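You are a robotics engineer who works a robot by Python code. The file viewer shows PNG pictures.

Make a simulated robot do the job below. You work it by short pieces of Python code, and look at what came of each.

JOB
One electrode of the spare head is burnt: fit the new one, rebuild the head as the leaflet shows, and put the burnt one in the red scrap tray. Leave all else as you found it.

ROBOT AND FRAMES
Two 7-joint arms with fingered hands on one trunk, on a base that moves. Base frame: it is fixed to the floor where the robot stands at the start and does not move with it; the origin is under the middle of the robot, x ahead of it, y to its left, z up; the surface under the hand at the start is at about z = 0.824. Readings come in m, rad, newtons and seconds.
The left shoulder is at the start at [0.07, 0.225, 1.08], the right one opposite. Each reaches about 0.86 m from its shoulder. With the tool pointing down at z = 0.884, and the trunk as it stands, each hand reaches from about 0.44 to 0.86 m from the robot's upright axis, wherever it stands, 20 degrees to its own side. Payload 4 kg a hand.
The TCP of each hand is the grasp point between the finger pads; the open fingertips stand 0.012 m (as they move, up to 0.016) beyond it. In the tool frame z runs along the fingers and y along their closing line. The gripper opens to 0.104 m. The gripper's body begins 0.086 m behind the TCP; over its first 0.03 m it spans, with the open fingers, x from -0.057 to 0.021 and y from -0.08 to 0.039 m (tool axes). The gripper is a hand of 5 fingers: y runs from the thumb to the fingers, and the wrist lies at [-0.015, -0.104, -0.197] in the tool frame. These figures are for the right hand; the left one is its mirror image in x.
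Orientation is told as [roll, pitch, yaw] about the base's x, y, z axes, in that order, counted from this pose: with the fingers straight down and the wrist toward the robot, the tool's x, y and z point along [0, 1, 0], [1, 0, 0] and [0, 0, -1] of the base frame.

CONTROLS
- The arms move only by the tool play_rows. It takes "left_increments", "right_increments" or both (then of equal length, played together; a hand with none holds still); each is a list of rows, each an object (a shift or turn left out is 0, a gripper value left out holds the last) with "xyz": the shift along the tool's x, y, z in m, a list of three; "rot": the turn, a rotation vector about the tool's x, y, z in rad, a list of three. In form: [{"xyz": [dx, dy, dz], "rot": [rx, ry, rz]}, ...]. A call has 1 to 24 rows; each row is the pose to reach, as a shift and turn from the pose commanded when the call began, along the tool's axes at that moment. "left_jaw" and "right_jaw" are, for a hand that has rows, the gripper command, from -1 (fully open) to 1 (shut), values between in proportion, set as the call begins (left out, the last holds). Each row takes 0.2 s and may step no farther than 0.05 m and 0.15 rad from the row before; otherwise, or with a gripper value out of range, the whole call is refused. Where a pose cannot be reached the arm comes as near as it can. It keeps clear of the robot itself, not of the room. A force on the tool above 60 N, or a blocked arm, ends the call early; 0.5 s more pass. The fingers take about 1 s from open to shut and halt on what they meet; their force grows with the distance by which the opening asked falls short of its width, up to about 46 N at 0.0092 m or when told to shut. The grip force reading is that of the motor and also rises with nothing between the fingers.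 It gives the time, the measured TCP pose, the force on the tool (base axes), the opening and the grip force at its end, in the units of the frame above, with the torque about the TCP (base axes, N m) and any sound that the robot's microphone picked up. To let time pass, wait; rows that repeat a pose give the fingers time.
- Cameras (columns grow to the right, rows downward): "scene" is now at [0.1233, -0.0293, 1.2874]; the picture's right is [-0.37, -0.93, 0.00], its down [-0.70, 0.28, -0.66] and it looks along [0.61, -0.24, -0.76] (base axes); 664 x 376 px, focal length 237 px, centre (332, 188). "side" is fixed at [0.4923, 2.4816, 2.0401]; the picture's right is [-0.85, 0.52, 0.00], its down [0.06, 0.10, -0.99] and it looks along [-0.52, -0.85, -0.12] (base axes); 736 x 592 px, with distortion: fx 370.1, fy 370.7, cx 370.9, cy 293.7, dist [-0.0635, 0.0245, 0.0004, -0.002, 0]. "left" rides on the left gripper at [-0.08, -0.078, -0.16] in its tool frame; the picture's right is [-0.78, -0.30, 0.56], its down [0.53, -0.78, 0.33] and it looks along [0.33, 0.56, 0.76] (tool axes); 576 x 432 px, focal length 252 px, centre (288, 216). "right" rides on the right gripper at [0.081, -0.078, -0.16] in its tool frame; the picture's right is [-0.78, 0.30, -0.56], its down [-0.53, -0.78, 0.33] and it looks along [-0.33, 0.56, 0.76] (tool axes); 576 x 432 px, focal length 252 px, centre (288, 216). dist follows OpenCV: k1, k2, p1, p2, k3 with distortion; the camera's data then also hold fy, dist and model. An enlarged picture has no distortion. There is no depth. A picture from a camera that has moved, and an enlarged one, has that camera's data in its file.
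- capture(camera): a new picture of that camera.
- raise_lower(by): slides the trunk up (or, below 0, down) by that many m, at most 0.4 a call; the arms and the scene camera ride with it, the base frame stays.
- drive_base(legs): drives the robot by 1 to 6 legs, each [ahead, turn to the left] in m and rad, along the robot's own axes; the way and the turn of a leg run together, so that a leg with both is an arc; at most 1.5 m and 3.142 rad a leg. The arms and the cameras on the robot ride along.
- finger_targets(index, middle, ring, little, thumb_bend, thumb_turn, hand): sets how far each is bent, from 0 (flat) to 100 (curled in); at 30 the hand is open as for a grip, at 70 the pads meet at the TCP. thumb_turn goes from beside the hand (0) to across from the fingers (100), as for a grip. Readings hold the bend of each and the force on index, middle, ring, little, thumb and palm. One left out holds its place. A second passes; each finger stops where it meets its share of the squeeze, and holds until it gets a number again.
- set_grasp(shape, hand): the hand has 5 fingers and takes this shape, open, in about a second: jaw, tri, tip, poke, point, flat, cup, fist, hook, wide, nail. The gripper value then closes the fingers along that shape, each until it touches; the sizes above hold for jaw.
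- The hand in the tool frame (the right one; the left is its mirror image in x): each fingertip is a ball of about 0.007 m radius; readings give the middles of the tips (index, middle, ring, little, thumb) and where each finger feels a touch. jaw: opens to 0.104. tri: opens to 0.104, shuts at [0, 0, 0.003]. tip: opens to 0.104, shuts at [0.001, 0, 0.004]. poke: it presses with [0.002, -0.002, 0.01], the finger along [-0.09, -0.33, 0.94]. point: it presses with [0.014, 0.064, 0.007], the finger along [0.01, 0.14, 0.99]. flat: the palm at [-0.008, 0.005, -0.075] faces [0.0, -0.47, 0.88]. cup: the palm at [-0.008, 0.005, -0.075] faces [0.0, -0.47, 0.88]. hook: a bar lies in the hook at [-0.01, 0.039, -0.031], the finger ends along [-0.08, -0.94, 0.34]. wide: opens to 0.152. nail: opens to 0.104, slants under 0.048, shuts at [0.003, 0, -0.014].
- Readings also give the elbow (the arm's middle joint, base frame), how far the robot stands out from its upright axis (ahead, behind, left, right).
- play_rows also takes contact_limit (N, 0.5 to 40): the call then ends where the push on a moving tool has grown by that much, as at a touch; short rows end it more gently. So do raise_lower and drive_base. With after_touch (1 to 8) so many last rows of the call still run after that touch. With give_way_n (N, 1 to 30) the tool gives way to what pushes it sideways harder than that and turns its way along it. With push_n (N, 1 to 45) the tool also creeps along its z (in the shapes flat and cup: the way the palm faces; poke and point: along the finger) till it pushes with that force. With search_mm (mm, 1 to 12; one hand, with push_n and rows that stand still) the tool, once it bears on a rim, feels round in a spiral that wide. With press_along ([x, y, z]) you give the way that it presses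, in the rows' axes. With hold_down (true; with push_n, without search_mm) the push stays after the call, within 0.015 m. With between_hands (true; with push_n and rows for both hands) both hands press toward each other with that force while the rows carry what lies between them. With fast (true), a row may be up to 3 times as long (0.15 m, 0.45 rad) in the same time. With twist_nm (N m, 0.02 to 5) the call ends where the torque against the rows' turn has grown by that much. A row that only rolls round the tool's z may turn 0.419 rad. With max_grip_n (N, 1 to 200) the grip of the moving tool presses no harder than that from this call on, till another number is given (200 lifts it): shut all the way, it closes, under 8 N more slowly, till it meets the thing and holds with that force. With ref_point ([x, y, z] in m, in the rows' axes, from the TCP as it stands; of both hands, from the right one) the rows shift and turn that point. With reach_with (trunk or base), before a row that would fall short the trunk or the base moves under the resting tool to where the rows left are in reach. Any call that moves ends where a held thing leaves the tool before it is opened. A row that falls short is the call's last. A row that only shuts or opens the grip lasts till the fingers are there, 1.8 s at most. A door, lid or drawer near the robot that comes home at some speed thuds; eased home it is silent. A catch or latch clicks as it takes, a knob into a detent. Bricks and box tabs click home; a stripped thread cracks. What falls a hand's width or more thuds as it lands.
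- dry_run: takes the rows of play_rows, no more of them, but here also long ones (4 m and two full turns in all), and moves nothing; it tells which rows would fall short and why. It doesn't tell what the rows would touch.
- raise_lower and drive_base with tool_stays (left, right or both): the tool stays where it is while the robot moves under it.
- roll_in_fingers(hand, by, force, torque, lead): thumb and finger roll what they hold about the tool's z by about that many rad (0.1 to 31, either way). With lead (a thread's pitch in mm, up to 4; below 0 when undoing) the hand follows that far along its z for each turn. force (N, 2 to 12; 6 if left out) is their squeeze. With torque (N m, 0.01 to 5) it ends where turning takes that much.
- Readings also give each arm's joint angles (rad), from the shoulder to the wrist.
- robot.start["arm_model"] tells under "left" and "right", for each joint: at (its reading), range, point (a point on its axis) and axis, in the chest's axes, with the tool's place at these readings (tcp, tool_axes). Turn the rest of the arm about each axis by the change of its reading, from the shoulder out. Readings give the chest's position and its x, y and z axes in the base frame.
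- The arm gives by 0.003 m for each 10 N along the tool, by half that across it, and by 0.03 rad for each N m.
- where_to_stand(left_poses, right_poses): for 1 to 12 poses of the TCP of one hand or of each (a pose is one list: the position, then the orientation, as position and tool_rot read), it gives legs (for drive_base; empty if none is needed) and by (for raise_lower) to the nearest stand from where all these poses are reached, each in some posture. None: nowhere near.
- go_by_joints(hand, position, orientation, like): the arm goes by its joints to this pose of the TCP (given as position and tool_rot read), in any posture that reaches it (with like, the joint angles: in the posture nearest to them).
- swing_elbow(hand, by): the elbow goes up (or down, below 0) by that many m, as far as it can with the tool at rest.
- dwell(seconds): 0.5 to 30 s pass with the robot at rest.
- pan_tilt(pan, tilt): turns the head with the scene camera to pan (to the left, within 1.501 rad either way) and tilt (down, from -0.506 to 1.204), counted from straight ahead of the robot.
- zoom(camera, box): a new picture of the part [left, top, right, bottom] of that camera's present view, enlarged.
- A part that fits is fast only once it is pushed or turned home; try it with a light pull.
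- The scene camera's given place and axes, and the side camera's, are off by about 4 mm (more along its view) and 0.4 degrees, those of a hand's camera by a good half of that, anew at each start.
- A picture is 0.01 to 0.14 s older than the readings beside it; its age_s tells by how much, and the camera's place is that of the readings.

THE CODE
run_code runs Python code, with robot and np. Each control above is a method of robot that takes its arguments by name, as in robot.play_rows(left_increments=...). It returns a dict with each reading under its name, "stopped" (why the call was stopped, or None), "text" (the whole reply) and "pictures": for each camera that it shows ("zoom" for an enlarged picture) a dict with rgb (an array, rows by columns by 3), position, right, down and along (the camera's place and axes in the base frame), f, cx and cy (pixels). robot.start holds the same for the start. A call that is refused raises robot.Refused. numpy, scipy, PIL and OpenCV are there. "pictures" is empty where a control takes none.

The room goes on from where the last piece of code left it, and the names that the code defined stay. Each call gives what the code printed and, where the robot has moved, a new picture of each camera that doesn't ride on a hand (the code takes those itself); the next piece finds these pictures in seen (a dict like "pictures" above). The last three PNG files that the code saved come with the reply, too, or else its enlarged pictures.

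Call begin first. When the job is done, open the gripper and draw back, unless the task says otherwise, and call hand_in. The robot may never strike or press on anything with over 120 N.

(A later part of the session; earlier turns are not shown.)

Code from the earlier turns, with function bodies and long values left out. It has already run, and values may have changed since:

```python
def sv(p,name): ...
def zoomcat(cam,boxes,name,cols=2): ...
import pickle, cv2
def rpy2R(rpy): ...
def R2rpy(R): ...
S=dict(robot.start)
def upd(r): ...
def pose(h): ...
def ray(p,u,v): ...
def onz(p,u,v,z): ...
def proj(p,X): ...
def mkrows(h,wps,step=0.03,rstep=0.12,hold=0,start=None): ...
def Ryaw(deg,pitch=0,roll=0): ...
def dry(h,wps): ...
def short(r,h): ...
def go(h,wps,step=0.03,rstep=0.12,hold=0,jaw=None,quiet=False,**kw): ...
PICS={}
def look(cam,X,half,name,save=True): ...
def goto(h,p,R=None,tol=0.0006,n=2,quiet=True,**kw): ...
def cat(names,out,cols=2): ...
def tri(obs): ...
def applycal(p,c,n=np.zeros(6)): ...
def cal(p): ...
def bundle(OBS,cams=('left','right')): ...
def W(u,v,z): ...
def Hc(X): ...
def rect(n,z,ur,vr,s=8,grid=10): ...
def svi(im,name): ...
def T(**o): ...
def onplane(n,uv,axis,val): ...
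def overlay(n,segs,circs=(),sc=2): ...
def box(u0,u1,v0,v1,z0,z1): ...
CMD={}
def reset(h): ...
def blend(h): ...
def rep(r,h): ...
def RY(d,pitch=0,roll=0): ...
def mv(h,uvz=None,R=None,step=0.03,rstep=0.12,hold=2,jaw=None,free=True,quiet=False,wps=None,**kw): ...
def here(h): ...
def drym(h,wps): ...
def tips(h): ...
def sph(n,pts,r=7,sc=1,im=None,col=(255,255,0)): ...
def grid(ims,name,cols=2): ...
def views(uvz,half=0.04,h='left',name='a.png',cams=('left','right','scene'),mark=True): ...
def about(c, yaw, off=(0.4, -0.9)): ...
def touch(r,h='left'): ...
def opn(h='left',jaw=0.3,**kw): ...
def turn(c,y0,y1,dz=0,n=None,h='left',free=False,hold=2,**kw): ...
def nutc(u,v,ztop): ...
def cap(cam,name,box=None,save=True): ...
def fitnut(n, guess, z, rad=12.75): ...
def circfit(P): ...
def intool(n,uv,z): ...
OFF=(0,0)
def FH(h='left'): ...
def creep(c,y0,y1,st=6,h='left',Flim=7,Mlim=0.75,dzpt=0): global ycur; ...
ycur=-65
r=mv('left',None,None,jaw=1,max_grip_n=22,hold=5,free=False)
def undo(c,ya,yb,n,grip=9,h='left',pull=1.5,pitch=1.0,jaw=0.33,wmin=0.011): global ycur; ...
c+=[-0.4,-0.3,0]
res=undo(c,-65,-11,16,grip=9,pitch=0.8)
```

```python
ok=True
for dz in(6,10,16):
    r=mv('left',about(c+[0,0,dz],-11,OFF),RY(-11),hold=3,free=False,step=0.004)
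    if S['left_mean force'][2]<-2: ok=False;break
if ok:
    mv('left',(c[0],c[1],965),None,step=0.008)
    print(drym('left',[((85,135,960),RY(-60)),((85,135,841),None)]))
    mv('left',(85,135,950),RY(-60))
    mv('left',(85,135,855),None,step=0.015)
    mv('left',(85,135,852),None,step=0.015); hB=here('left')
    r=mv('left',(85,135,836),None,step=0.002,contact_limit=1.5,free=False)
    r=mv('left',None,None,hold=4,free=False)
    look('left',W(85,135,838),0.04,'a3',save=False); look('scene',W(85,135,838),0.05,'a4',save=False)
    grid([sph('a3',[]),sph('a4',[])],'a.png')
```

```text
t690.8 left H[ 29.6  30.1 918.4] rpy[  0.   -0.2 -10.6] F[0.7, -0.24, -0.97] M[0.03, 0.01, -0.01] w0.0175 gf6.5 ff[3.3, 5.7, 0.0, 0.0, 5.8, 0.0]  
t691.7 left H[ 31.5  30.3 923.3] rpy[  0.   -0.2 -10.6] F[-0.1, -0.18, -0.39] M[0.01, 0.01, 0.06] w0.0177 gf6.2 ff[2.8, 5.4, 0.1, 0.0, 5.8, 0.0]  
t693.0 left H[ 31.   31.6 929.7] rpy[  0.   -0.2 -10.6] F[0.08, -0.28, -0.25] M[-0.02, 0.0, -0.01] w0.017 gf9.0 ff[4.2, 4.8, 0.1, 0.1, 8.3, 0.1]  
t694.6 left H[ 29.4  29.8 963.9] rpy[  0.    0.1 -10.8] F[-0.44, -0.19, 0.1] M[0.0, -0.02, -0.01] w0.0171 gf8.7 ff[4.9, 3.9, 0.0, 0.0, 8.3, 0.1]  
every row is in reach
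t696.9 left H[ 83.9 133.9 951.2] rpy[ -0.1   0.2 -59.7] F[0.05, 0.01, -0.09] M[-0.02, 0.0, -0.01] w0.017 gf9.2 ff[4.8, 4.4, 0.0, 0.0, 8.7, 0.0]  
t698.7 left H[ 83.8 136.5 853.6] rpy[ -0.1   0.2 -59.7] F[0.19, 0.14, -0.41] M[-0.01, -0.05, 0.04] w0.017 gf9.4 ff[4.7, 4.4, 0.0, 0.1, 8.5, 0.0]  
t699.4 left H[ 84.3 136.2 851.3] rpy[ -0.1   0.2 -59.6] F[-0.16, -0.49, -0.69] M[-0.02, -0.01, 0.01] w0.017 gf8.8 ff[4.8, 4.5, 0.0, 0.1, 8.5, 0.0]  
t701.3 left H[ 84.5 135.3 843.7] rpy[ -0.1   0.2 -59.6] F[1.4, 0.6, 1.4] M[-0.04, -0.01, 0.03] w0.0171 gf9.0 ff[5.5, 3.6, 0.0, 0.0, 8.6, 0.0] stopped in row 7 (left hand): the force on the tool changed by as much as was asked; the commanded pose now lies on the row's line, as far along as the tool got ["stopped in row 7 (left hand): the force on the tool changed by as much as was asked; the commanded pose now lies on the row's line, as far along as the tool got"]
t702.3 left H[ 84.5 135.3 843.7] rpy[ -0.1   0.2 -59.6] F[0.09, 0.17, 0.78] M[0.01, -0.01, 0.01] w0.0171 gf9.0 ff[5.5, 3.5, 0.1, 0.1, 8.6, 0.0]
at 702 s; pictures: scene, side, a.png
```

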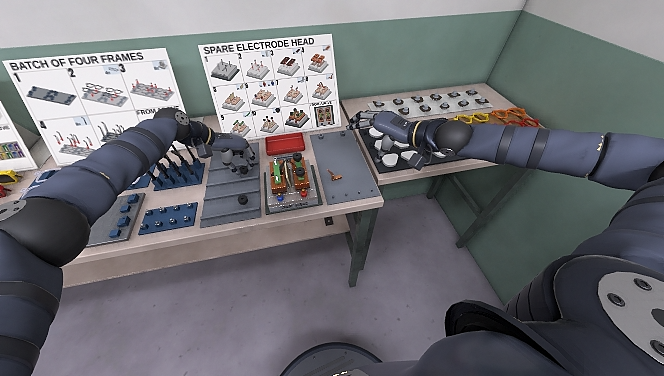

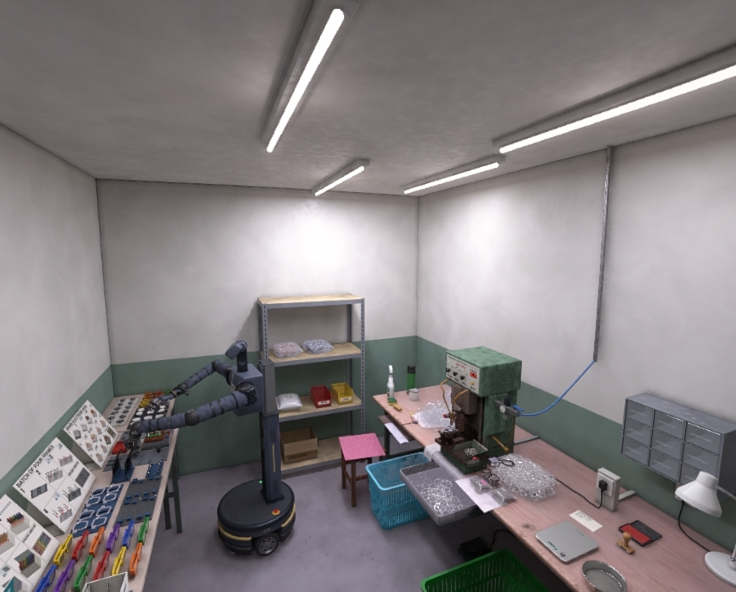

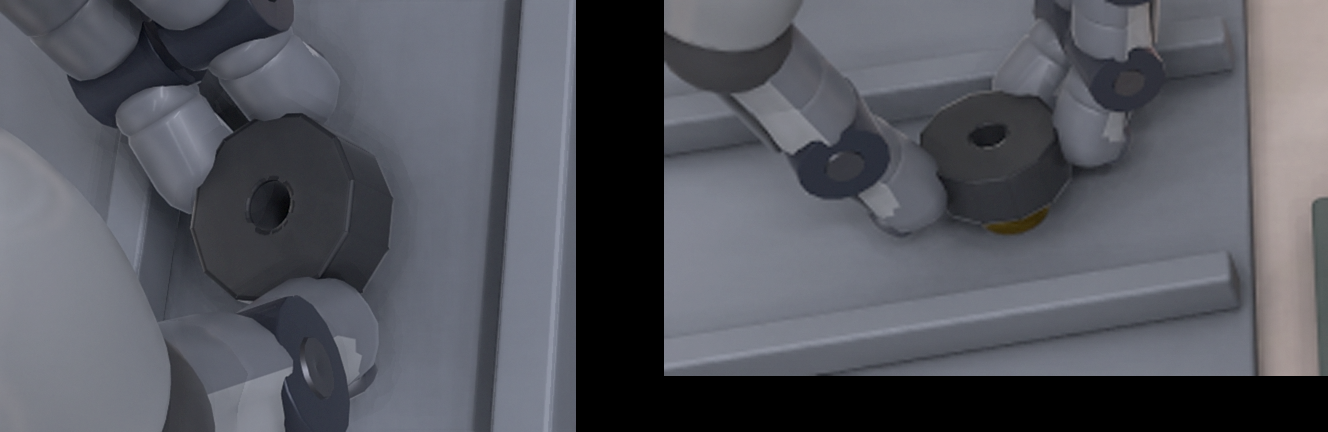

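```python
mv('left',None,None,jaw=0.45,hold=3,free=False,quiet=True)
mv('left',None,None,jaw=0.3,hold=3,free=False,quiet=True)
h0=here('left')
mv('left',(h0[0],h0[1],875),None,step=0.008)
look('left',W(85,135,838),0.04,'nutB',save=False)
mv('left',(85,135,970),None,quiet=True)
pc=Hc(cap('right','_t',save=False)['position']); print('right cam',pc)
tgt=np.array([10,20,975.]); yv=np.degrees(np.arctan2(*(tgt-pc)[[1,0]]))-90; print(yv)
mv('left',tgt,RY(yv))
def recttool(n,h,yr=(-55,55),zr=(-50,20),s=6,x=0):
    p=cal(PICS[n]); t,R=CMD[h]; ys=np.arange(yr[0],yr[1],1/s); zs=np.arange(zr[0],zr[1],1/s)
    Y,Z=np.meshgrid(ys,zs); X=t+np.stack([Y*0+x,Y,Z],-1)@R.T/1000
    d=X-p['position']; zz=d@p['along']
    mx=(p['cx']+p['f']*(d@p['right'])/zz-0.5).astype(np.float32); my=(p['cy']+p['f']*(d@p['down'])/zz-0.5).astype(np.float32)
    im=cv2.remap(np.ascontiguousarray(p['rgb']).astype(np.uint8),mx,my,cv2.INTER_CUBIC); im=(255*(im/255.)**0.6).astype(np.uint8); ov=im.copy()
    for y in range(-50,51,10):
        cv2.line(ov,(int((y-yr[0])*s),0),(int((y-yr[0])*s),999),(0,255,255),1)
        for q in(im,ov): cv2.putText(q,str(y),(int((y-yr[0])*s)+2,12),0,0.4,(255,255,0),1)
    for z in range(-50,21,10):
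        cv2.line(ov,(0,int((z-zr[0])*s)),(999,int((z-zr[0])*s)),(0,255,255),1)
        for q in(im,ov): cv2.putText(q,str(z),(2,int((z-zr[0])*s)-2),0,0.4,(255,255,0),1)
    for tp in np.array(S[h+'_fingertips'])[[0,4]]*1000: cv2.circle(im,(int((tp[1]-yr[0])*s),int((tp[2]-zr[0])*s)),3,(255,0,0),-1)
    return cv2.addWeighted(im,0.7,ov,0.3,0)
ims=[]
for shp in('tip','nail'):
    upd(robot.set_grasp(shape=shp,hand='left'))
    for j in(0.52,0.72):
        mv('left',None,None,jaw=j,hold=5,free=False,quiet=True); print(shp,j,S['left_gripper_width'],np.array(S['left_fingertips'])[[0,1,4]].tolist())
        look('right',W(*(tgt+[0,0,10])),0.075,'f',save=False); ims.append(recttool('f','left'))
grid(ims,'a.png'); cat(['nutB'],'b.png',1)
```

```text
t706.7 left H[ 83.1 135.8 875.4] rpy[ -0.1   0.2 -59.6] F[-0.35, -0.29, 0.24] M[0.01, -0.01, -0.03] w0.0347 gf0.1 ff[0.1, 0.0, 0.0, 0.0, 0.0, 0.1]  
right cam [-165.  -250.3 1024.8]
-32.92018177714122
t709.7 left H[  9.1  20.1 973.3] rpy[ -0.   -0.3 -33.3] F[0.17, 0.25, -0.33] M[0.01, -0.01, -0.01] w0.0347 gf0.0 ff[0.0, 0.1, 0.1, 0.0, 0.0, 0.1]  
tip 0.52 0.0263 [[0.0007, 0.0195, 0.0043], [0.0092, -0.0041, -0.0474], [0.0007, -0.0212, 0.0026]]
tip 0.72 0.0143 [[-0.0001, 0.0134, 0.0037], [0.0092, -0.0041, -0.0474], [-0.0002, -0.0147, 0.0029]]
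nail 0.52 0.0254 [[-0.0019, 0.0199, -0.0139], [0.0092, -0.0041, -0.0474], [-0.0014, -0.02, -0.0145]]
nail 0.72 0.0142 [[-0.0027, 0.0157, -0.0129], [0.0092, -0.0041, -0.0474], [-0.0035, -0.0142, -0.0153]]
at 721 s; pictures: scene, side, a.png, b.png
```

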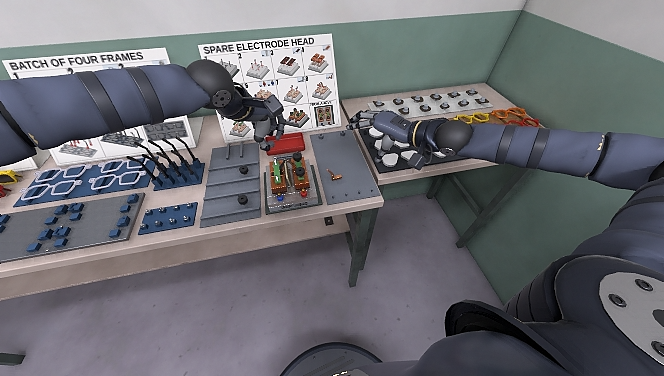

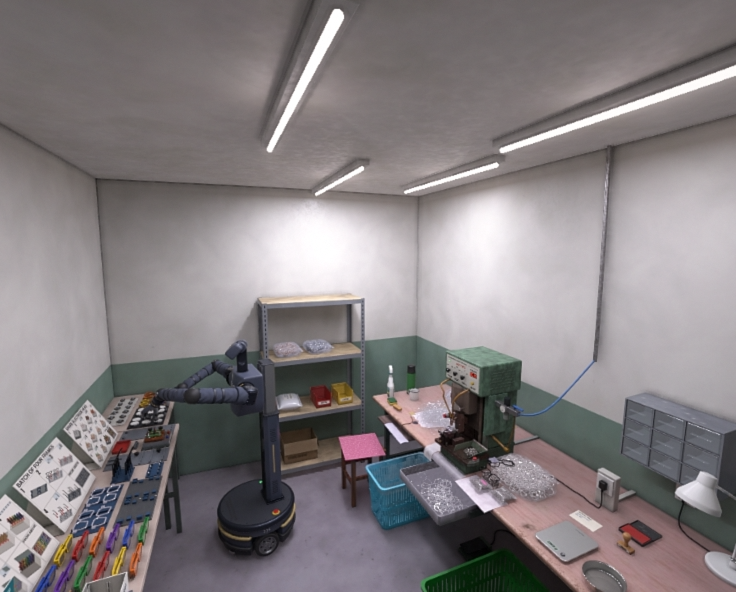

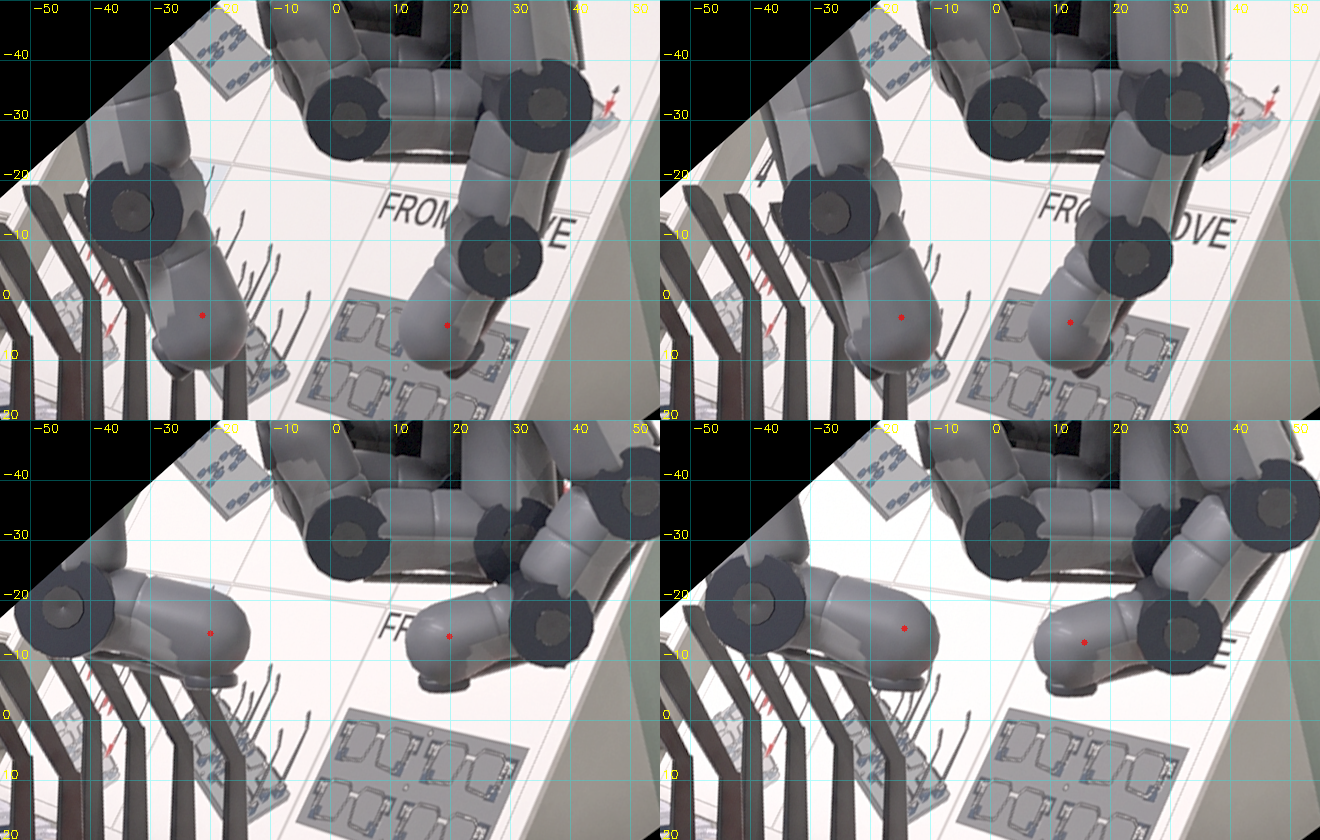

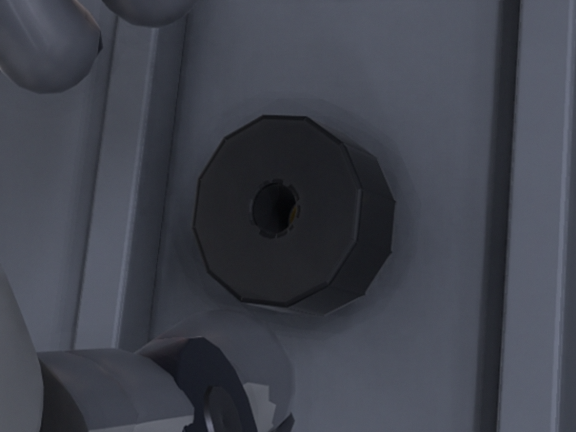

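```python
print('nutB',onplane('nutB',(275,208),2,844))
upd(robot.set_grasp(shape='tip',hand='left'))
print(drym('left',[((18,45,960),RY(-90)),((18,45,904),None),((18,22,904),None),((18,31,894),None)]))
mv('left',(18,46,950),RY(-90),jaw=0.6); print(S['left_fingertips'][0],S['left_fingertips'][4])
mv('left',(18,46,925),None,step=0.01)
look('left',W(0,25,888),0.06,'g1',save=False); look('right',W(0,25,895),0.06,'g2',save=False)
segs=box(-39.5,39.5,23.5,38.5,884.5,890)
grid([overlay('g1',segs,[(u,31,906,2.2) for u in(-30,30)],1),overlay('g2',segs,[(u,31,906,2.2) for u in(-30,30)],1)],'a.png')
svi(rect('g1',890,(-50,55),(0,55),s=7,grid=5),'b.png')
```

```text
nutB [ 83.5 134.5 844. ]
every row is in reach
t724.6 left H[ 19.3  46.1 950.2] rpy[  0.2  -0.2 -90.3] F[-0.27, 0.03, 0.0] M[-0.03, 0.01, 0.01] w0.0215 gf0.1 ff[0.1, 0.0, 0.0, 0.0, 0.0, 0.0]  
[0.0002, 0.0169, 0.0041] [-0.0001, -0.019, 0.0031]
t725.7 left H[ 19.1  47.3 925.8] rpy[  0.2  -0.2 -90.3] F[0.42, -0.3, 0.15] M[0.04, 0.02, -0.02] w0.0215 gf0.0 ff[0.0, 0.1, 0.0, 0.0, 0.1, 0.0]
at 726 s; pictures: scene, side, a.png, b.png
```

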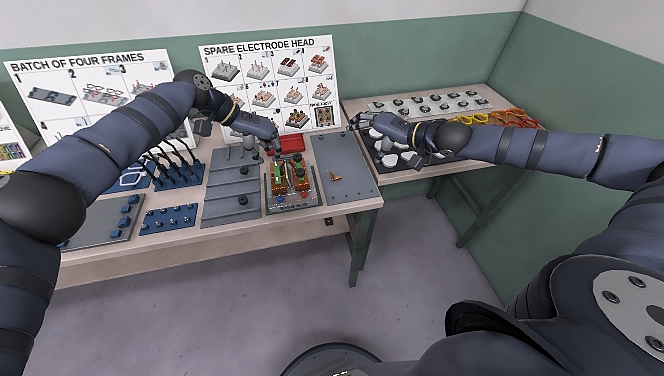

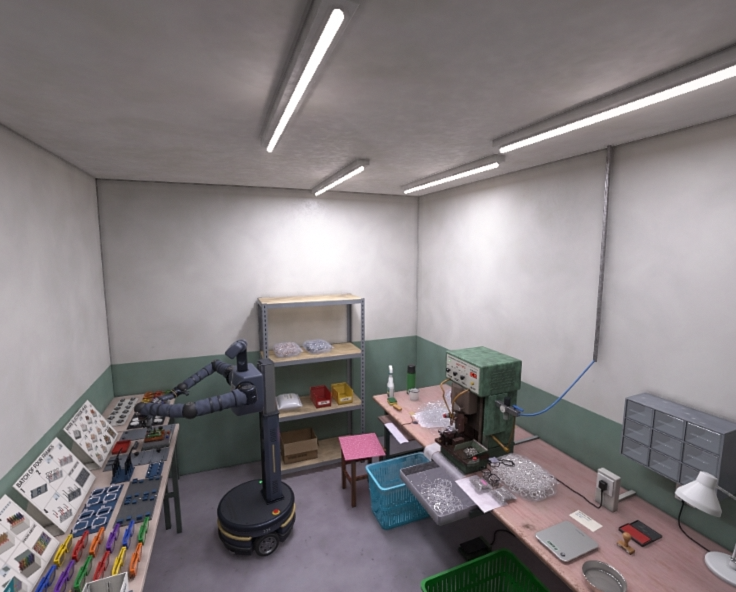

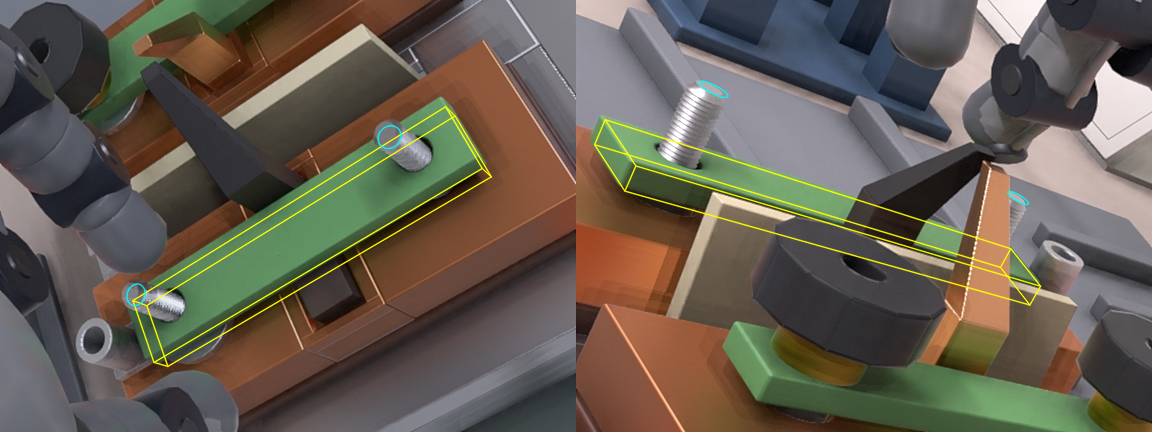

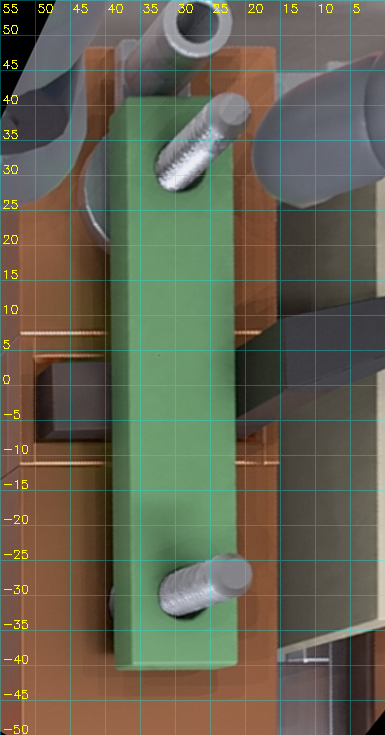

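```python
r=mv('left',(17.5,44,907),None,step=0.004,contact_limit=2)
if not r['stopped']:
    r=mv('left',(17.5,25,907),None,step=0.002,contact_limit=2)
views((15,15,900),half=0.05,mark=False)
```

```text
t727.3 left H[ 18.6  44.6 905. ] rpy[  0.2  -0.2 -90.2] F[-0.13, 0.25, -0.08] M[-0.01, 0.02, 0.0] w0.0215 gf0.0 ff[0.0, 0.1, 0.0, 0.0, 0.0, 0.0]  
t729.9 left H[ 18.4  25.8 907.6] rpy[  0.2  -0.2 -90.2] F[0.41, 0.1, -0.47] M[0.01, 0.01, -0.01] w0.0215 gf0.1 ff[0.0, 0.1, 0.1, 0.0, 0.0, 0.0]
at 730 s; pictures: scene, side, a.png
```

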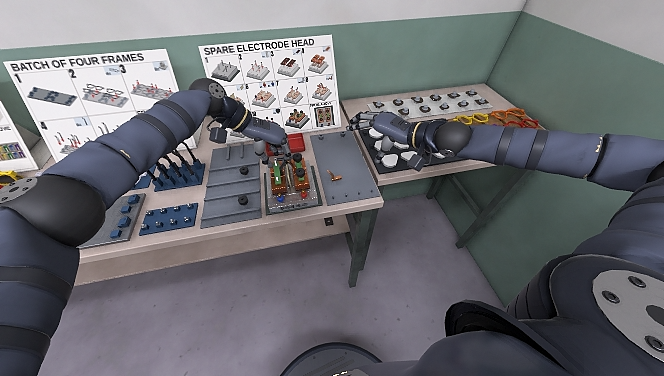

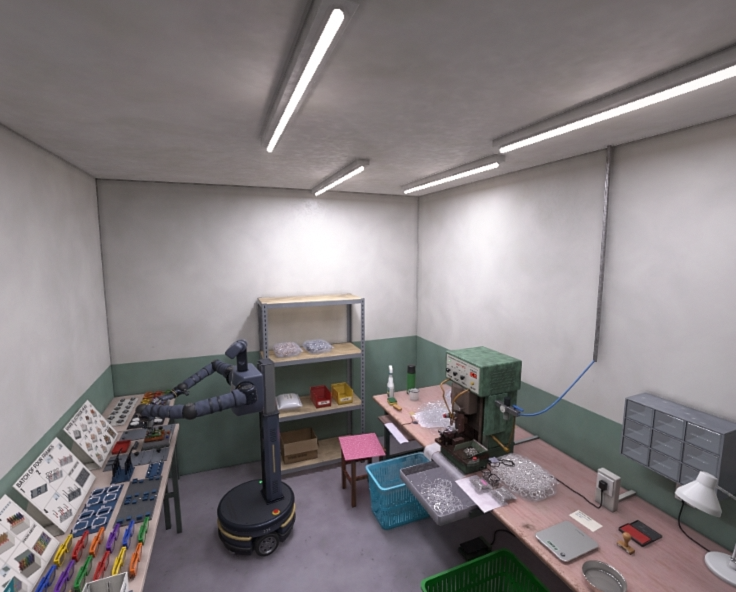

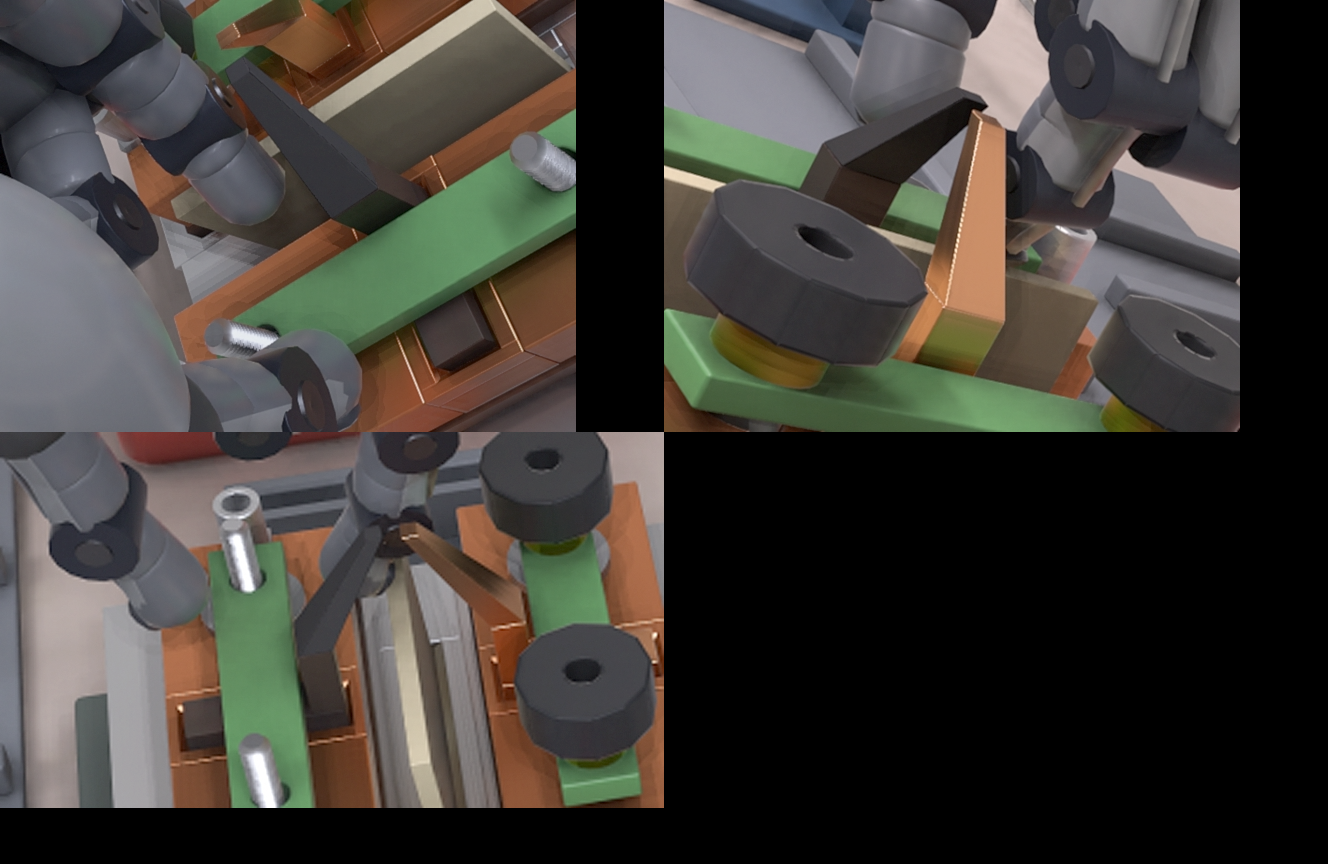

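```python
r=mv('left',(18,22,907),None,step=0.002,contact_limit=2)
r=mv('left',(18,30.2,907),None,step=0.003)
print(tips('left')[[0,4]])
look('left',W(10,25,890),0.04,'g1',save=False)
svi(rect('g1',891.5,(-20,50),(0,55),s=8,grid=5),'b.png')
r=mv('left',(18,30.2,899),None,step=0.002,contact_limit=1.5,hold=3)
views((15,28,890),half=0.04)
```

```text
t730.9 left H[ 17.7  21.9 905.6] rpy[  0.2  -0.2 -90.2] F[0.09, -0.12, 0.06] M[0.0, 0.0, 0.02] w0.0215 gf0.1 ff[0.0, 0.0, 0.0, 0.0, 0.1, 0.0]  
t732.0 left H[ 18.   29.8 906.5] rpy[  0.2  -0.2 -90.3] F[-0.13, -0.07, 0.29] M[0.0, -0.01, 0.0] w0.0215 gf0.0 ff[0.0, 0.0, 0.0, 0.1, 0.0, 0.1]  
[[ 18.2  12.9 902.5]
 [ 18.   48.8 903.3]]
t733.6 left H[ 19.8  30.5 897.6] rpy[  0.2  -0.2 -90.2] F[-0.07, 0.07, -0.41] M[-0.02, -0.02, 0.02] w0.0215 gf0.0 ff[0.0, 0.0, 0.1, 0.1, 0.0, 0.0]
at 734 s; pictures: scene, side, b.png, a.png
```

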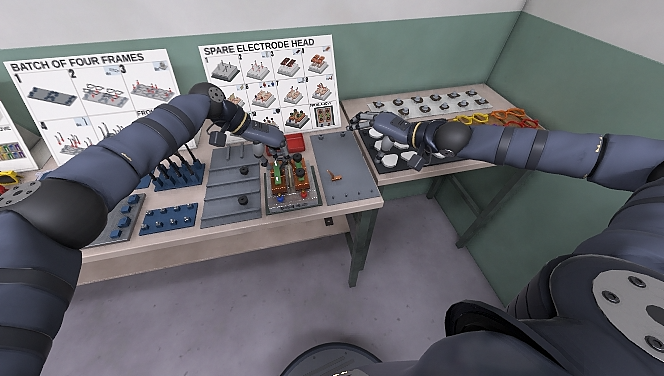

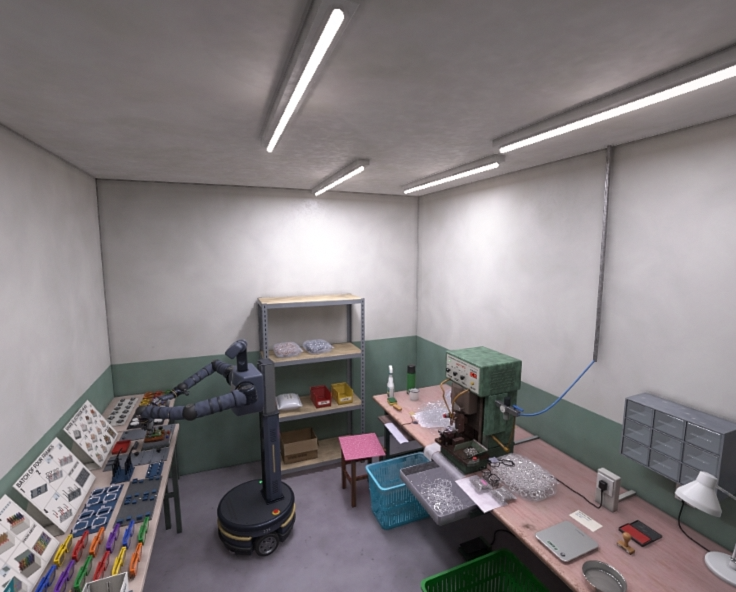

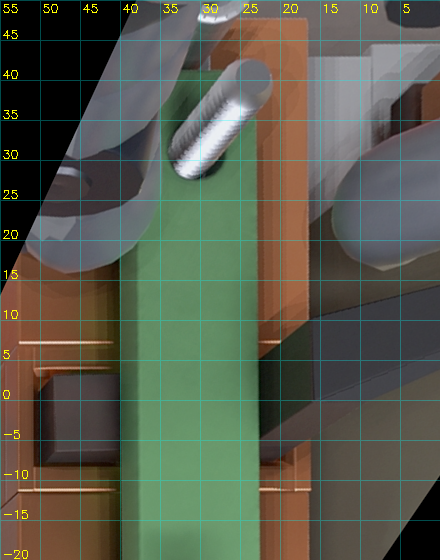

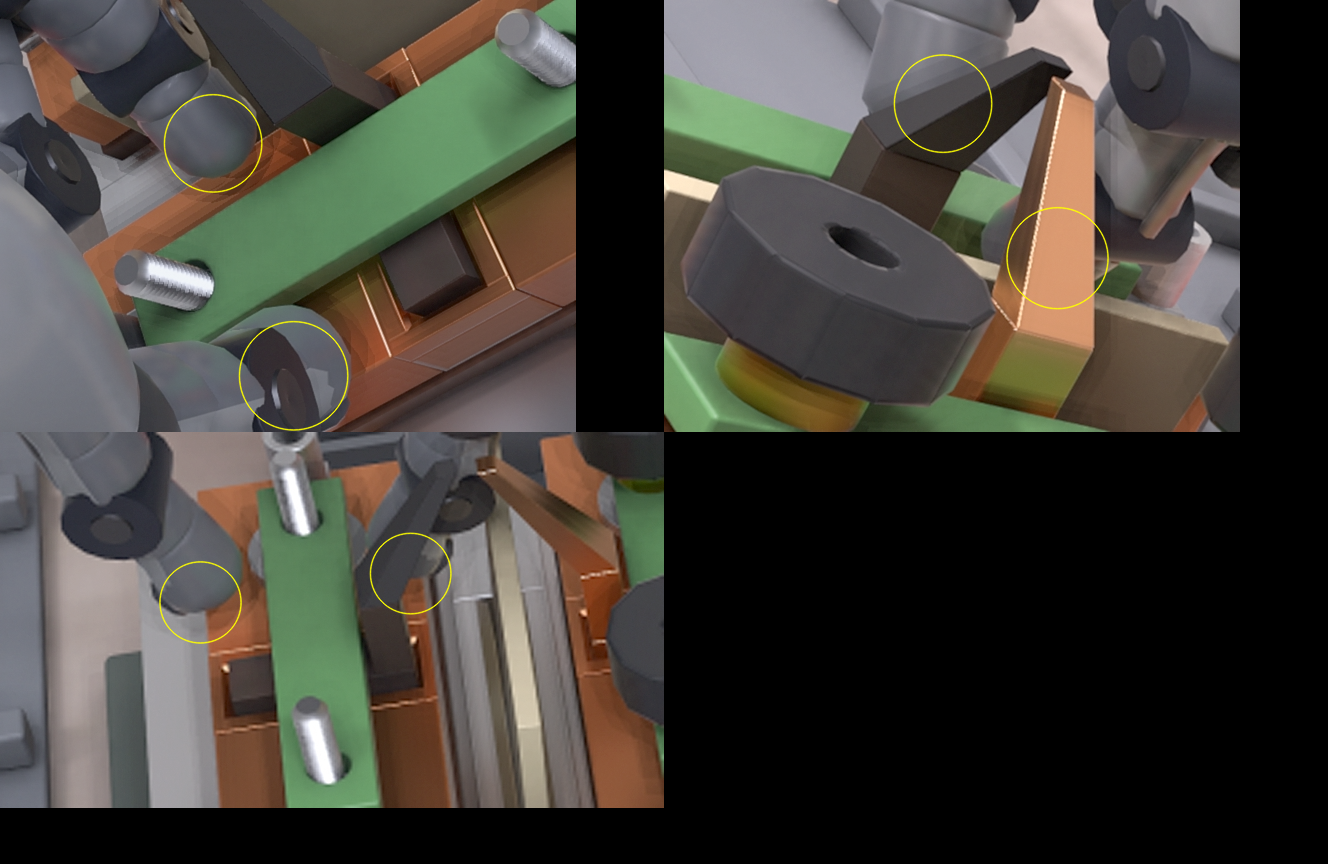

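```python
r=mv('left',(17.5,29.7,899),None,jaw=0.655,hold=4)
print(np.array(S['left_fingertips'])[[0,4]].tolist())
r=mv('left',(17.5,29.7,890),None,step=0.0007,contact_limit=1.5,hold=2,free=False); print(touch(r))
r=mv('left',None,None,hold=4,free=False); print(touch(r))
views((15,28,890),half=0.03,mark=False)
```

```text
t734.8 left H[ 18.2  31.1 898.7] rpy[  0.2  -0.2 -90.2] F[-0.17, 0.18, -0.09] M[-0.01, -0.01, 0.01] w0.0189 gf0.1 ff[0.0, 0.0, 0.0, 0.0, 0.1, 0.1]  
[[-0.0003, 0.0158, 0.0041], [-0.0005, -0.0174, 0.0028]]
t737.4 left H[ 17.2  29.2 894.6] rpy[  0.2  -0.2 -90.3] F[0.1, -0.3, 0.3] M[0.04, -0.02, -0.02] w0.0191 gf0.2 ff[0.2, 0.1, 0.0, 0.1, 0.5, 0.1] stopped in row 10 (left hand): the force on the tool changed by as much as was asked; the commanded pose now lies on the row's line, as far along as the tool got ["stopped in row 10 (left hand): the force on the tool changed by as much as was asked; the commanded pose now lies on the row's line, as far along as the tool got"]
['left_touch: [-, -, -, -, [-0.0038, -0.0205, 0.0123]]']
t738.4 left H[ 17.3  29.3 894.6] rpy[  0.2  -0.2 -90.2] F[-0.18, -0.09, 0.61] M[-0.01, 0.03, 0.01] w0.0191 gf0.1 ff[0.2, 0.0, 0.0, 0.1, 0.5, 0.1]  
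['left_touch: [-, -, -, -, [-0.0041, -0.0195, 0.0117]]']
at 738 s; pictures: scene, side, a.png
```

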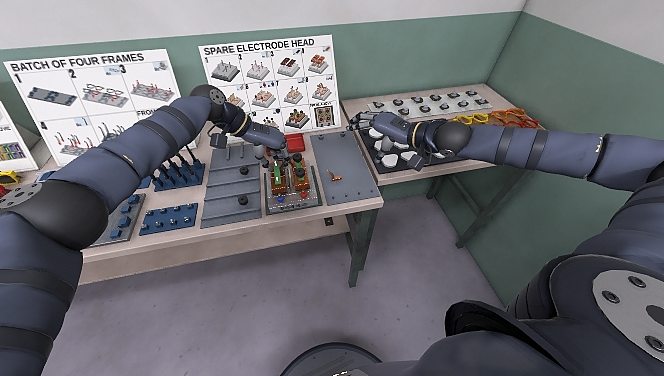

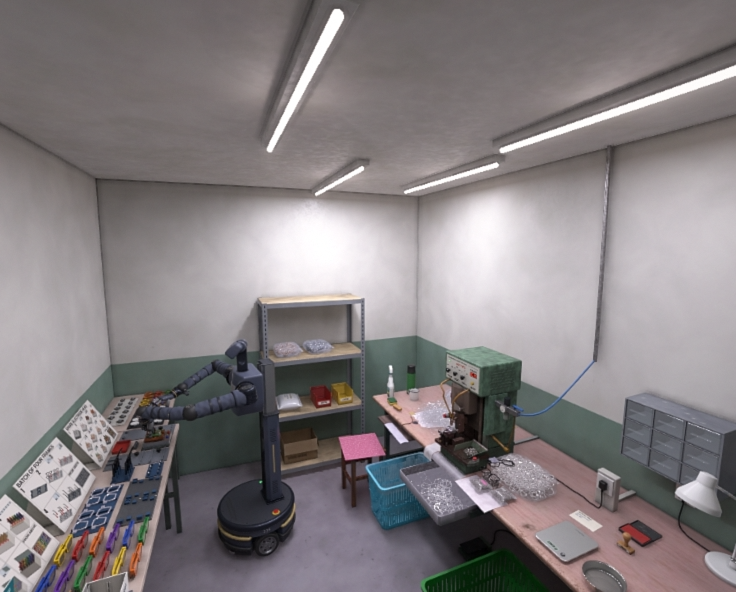

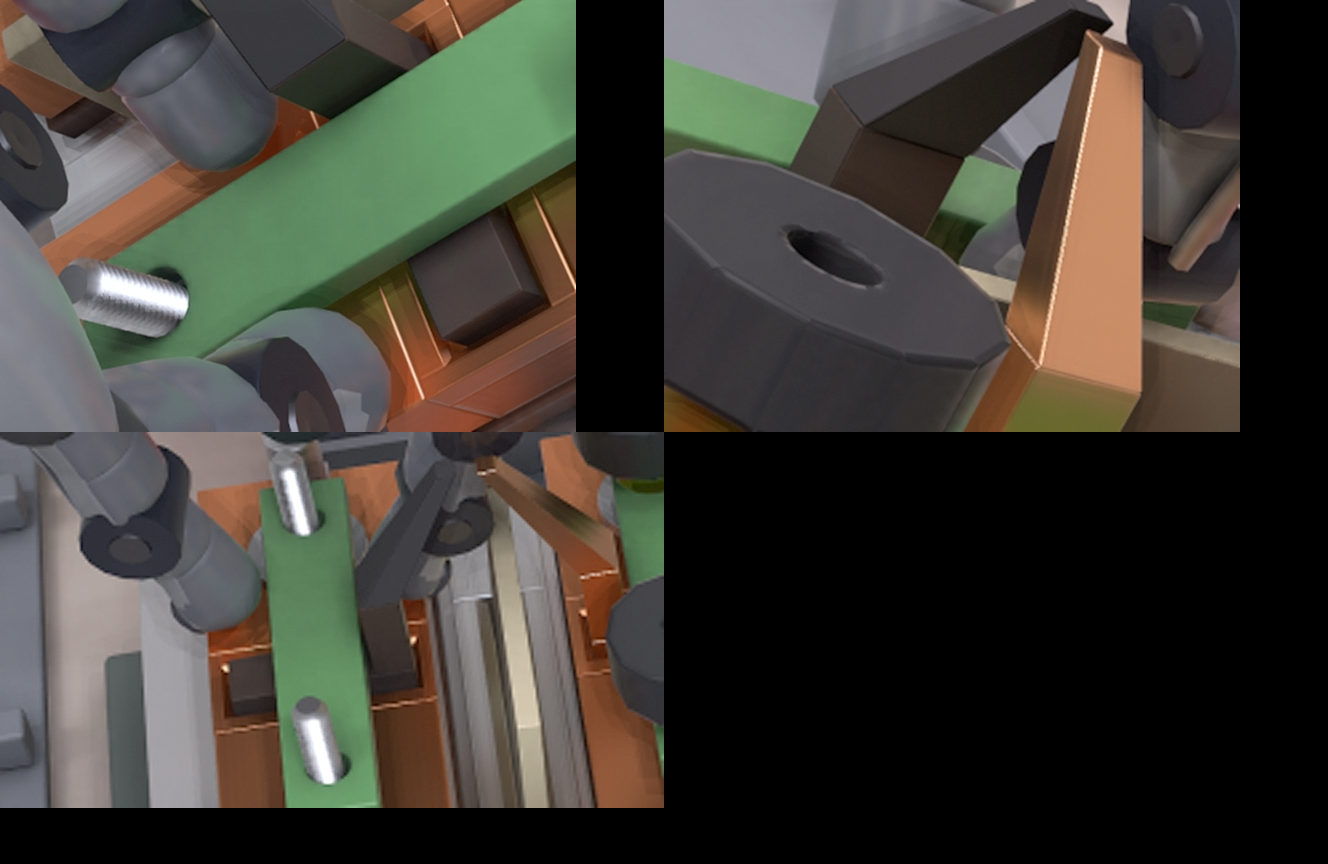

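```python
h0=here('left'); print(h0)
r=mv('left',h0+[0,0.5,0.3],None,free=False,quiet=True)
r=mv('left',None,None,jaw=1,max_grip_n=12,hold=6,free=False); print(touch(r),np.array(S['left_fingertips'])[[0,4]].tolist())
hg=here('left'); look('left',W(0,31,890),0.055,'clampgrip',save=False)
r=mv('left',hg+[0,0,4],None,step=0.001,hold=3,free=False); print(touch(r))
views((0,31,894),half=0.055,mark=False)
```

```text
[ 17.2  29.2 894.6]
t741.4 left H[ 16.9  29.4 893.3] rpy[  0.2  -0.2 -90.2] F[0.05, 0.05, 0.97] M[-0.03, 0.02, 0.03] w0.0097 gf11.9 ff[11.9, 0.0, 0.0, 0.0, 10.6, 0.1]  
['left_touch: [[-0.0016, 0.0088, 0.0053], -, -, -, [-0.0003, -0.0084, 0.003]]'] [[-0.0005, 0.0106, 0.0038], [-0.0004, -0.0128, 0.0031]]
t742.9 left H[ 16.9  30.8 898.4] rpy[  0.2  -0.2 -90.2] F[-0.44, 0.05, 0.02] M[-0.01, -0.02, 0.01] w0.0098 gf11.8 ff[11.0, 0.0, 0.0, 0.0, 11.2, 0.0]  
['left_touch: [[0.0003, 0.007, 0.0038], -, -, -, [0.0004, -0.0079, 0.0028]]']
at 743 s; pictures: scene, side, a.png
```

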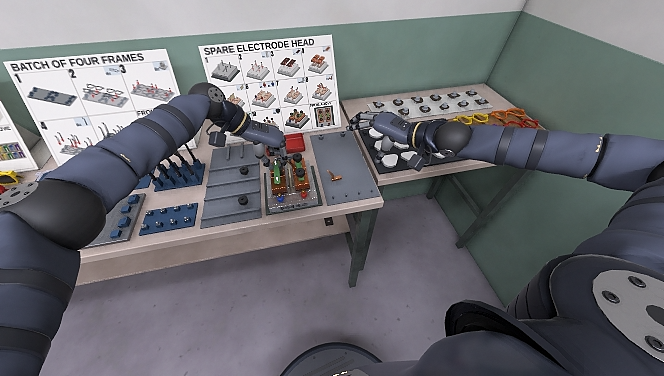

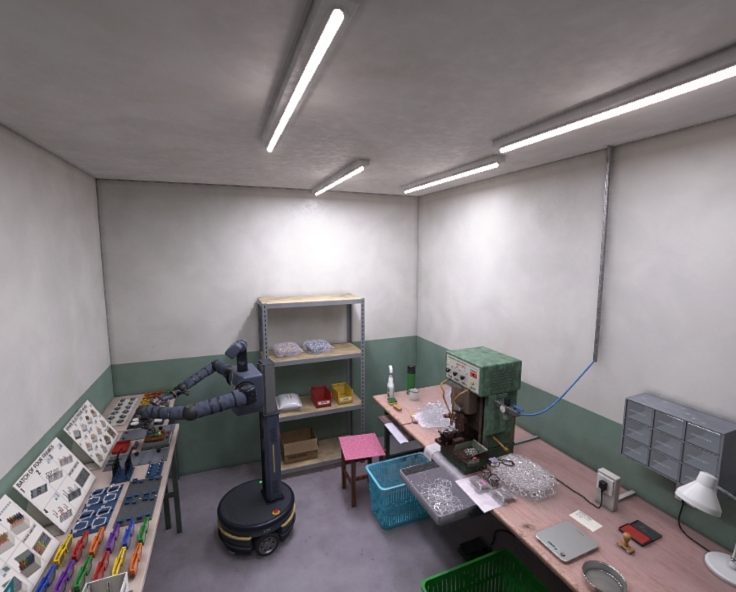

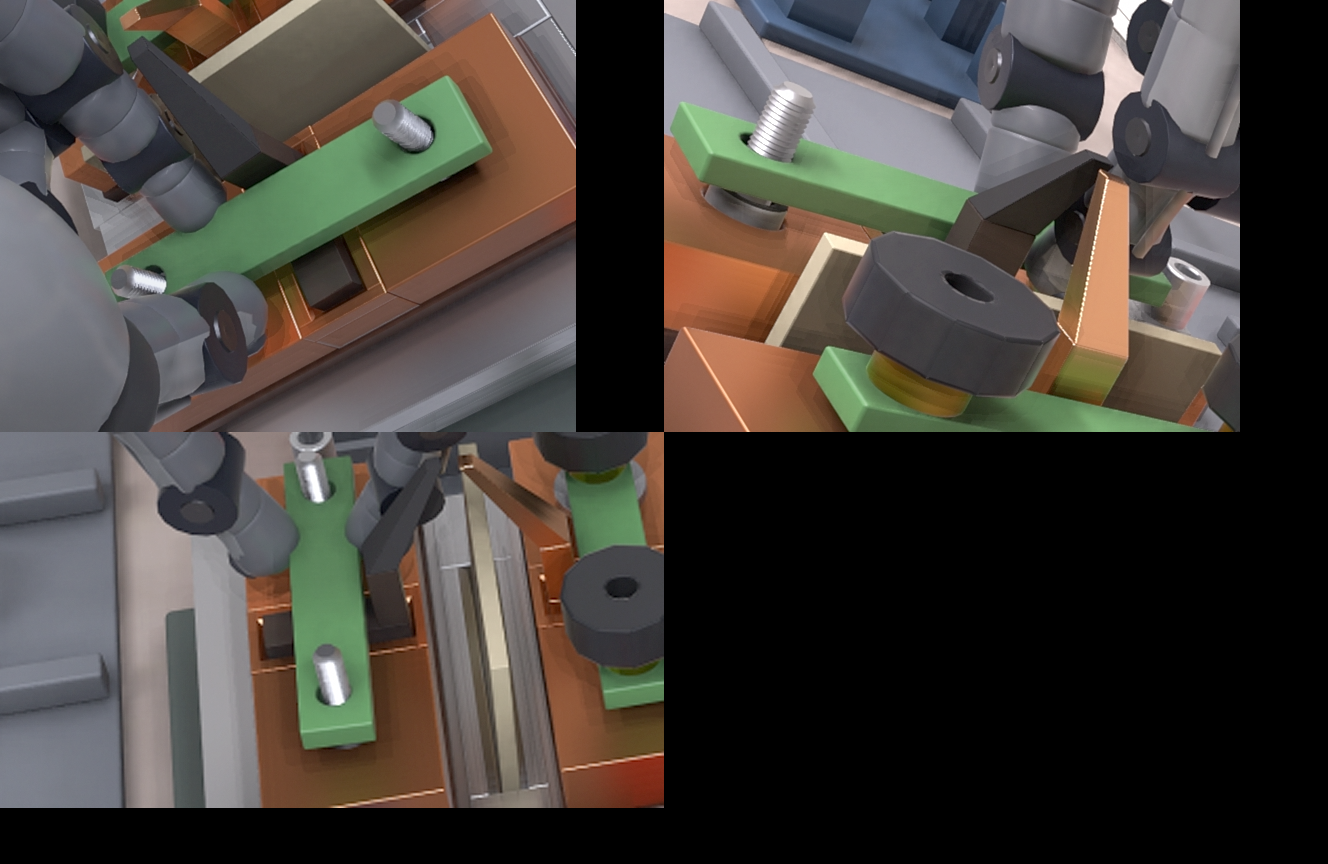

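```python
r=mv('left',hg+[0,0,13],None,step=0.0015,hold=3,free=False,contact_limit=3)
look('right',W(0,31,900),0.055,'k1',save=False)
if not r['stopped']:
    r=mv('left',hg+[0,0,26],None,step=0.0015,hold=3,free=False,contact_limit=3)
look('right',W(0,31,905),0.055,'k2',save=False); look('left',W(0,31,912),0.055,'clampfree',save=False); look('scene',W(0,31,905),0.07,'k4',save=False)
grid([sph(n,[]) for n in('k1','k2','clampfree','k4')],'a.png')
```

```text
t744.9 left H[ 16.7  29.5 907.7] rpy[  0.2  -0.2 -90.2] F[0.32, 0.19, -0.14] M[0.01, 0.0, 0.02] w0.0111 gf12.5 ff[11.5, 0.0, 0.0, 0.0, 11.6, 0.0]  
t747.5 left H[ 17.6  29.8 920. ] rpy[  0.2  -0.2 -90.2] F[-0.09, 0.31, 0.21] M[0.02, 0.0, 0.02] w0.0094 gf12.0 ff[11.1, 0.0, 0.0, 0.0, 11.1, 0.0]
at 748 s; pictures: scene, side, a.png
```

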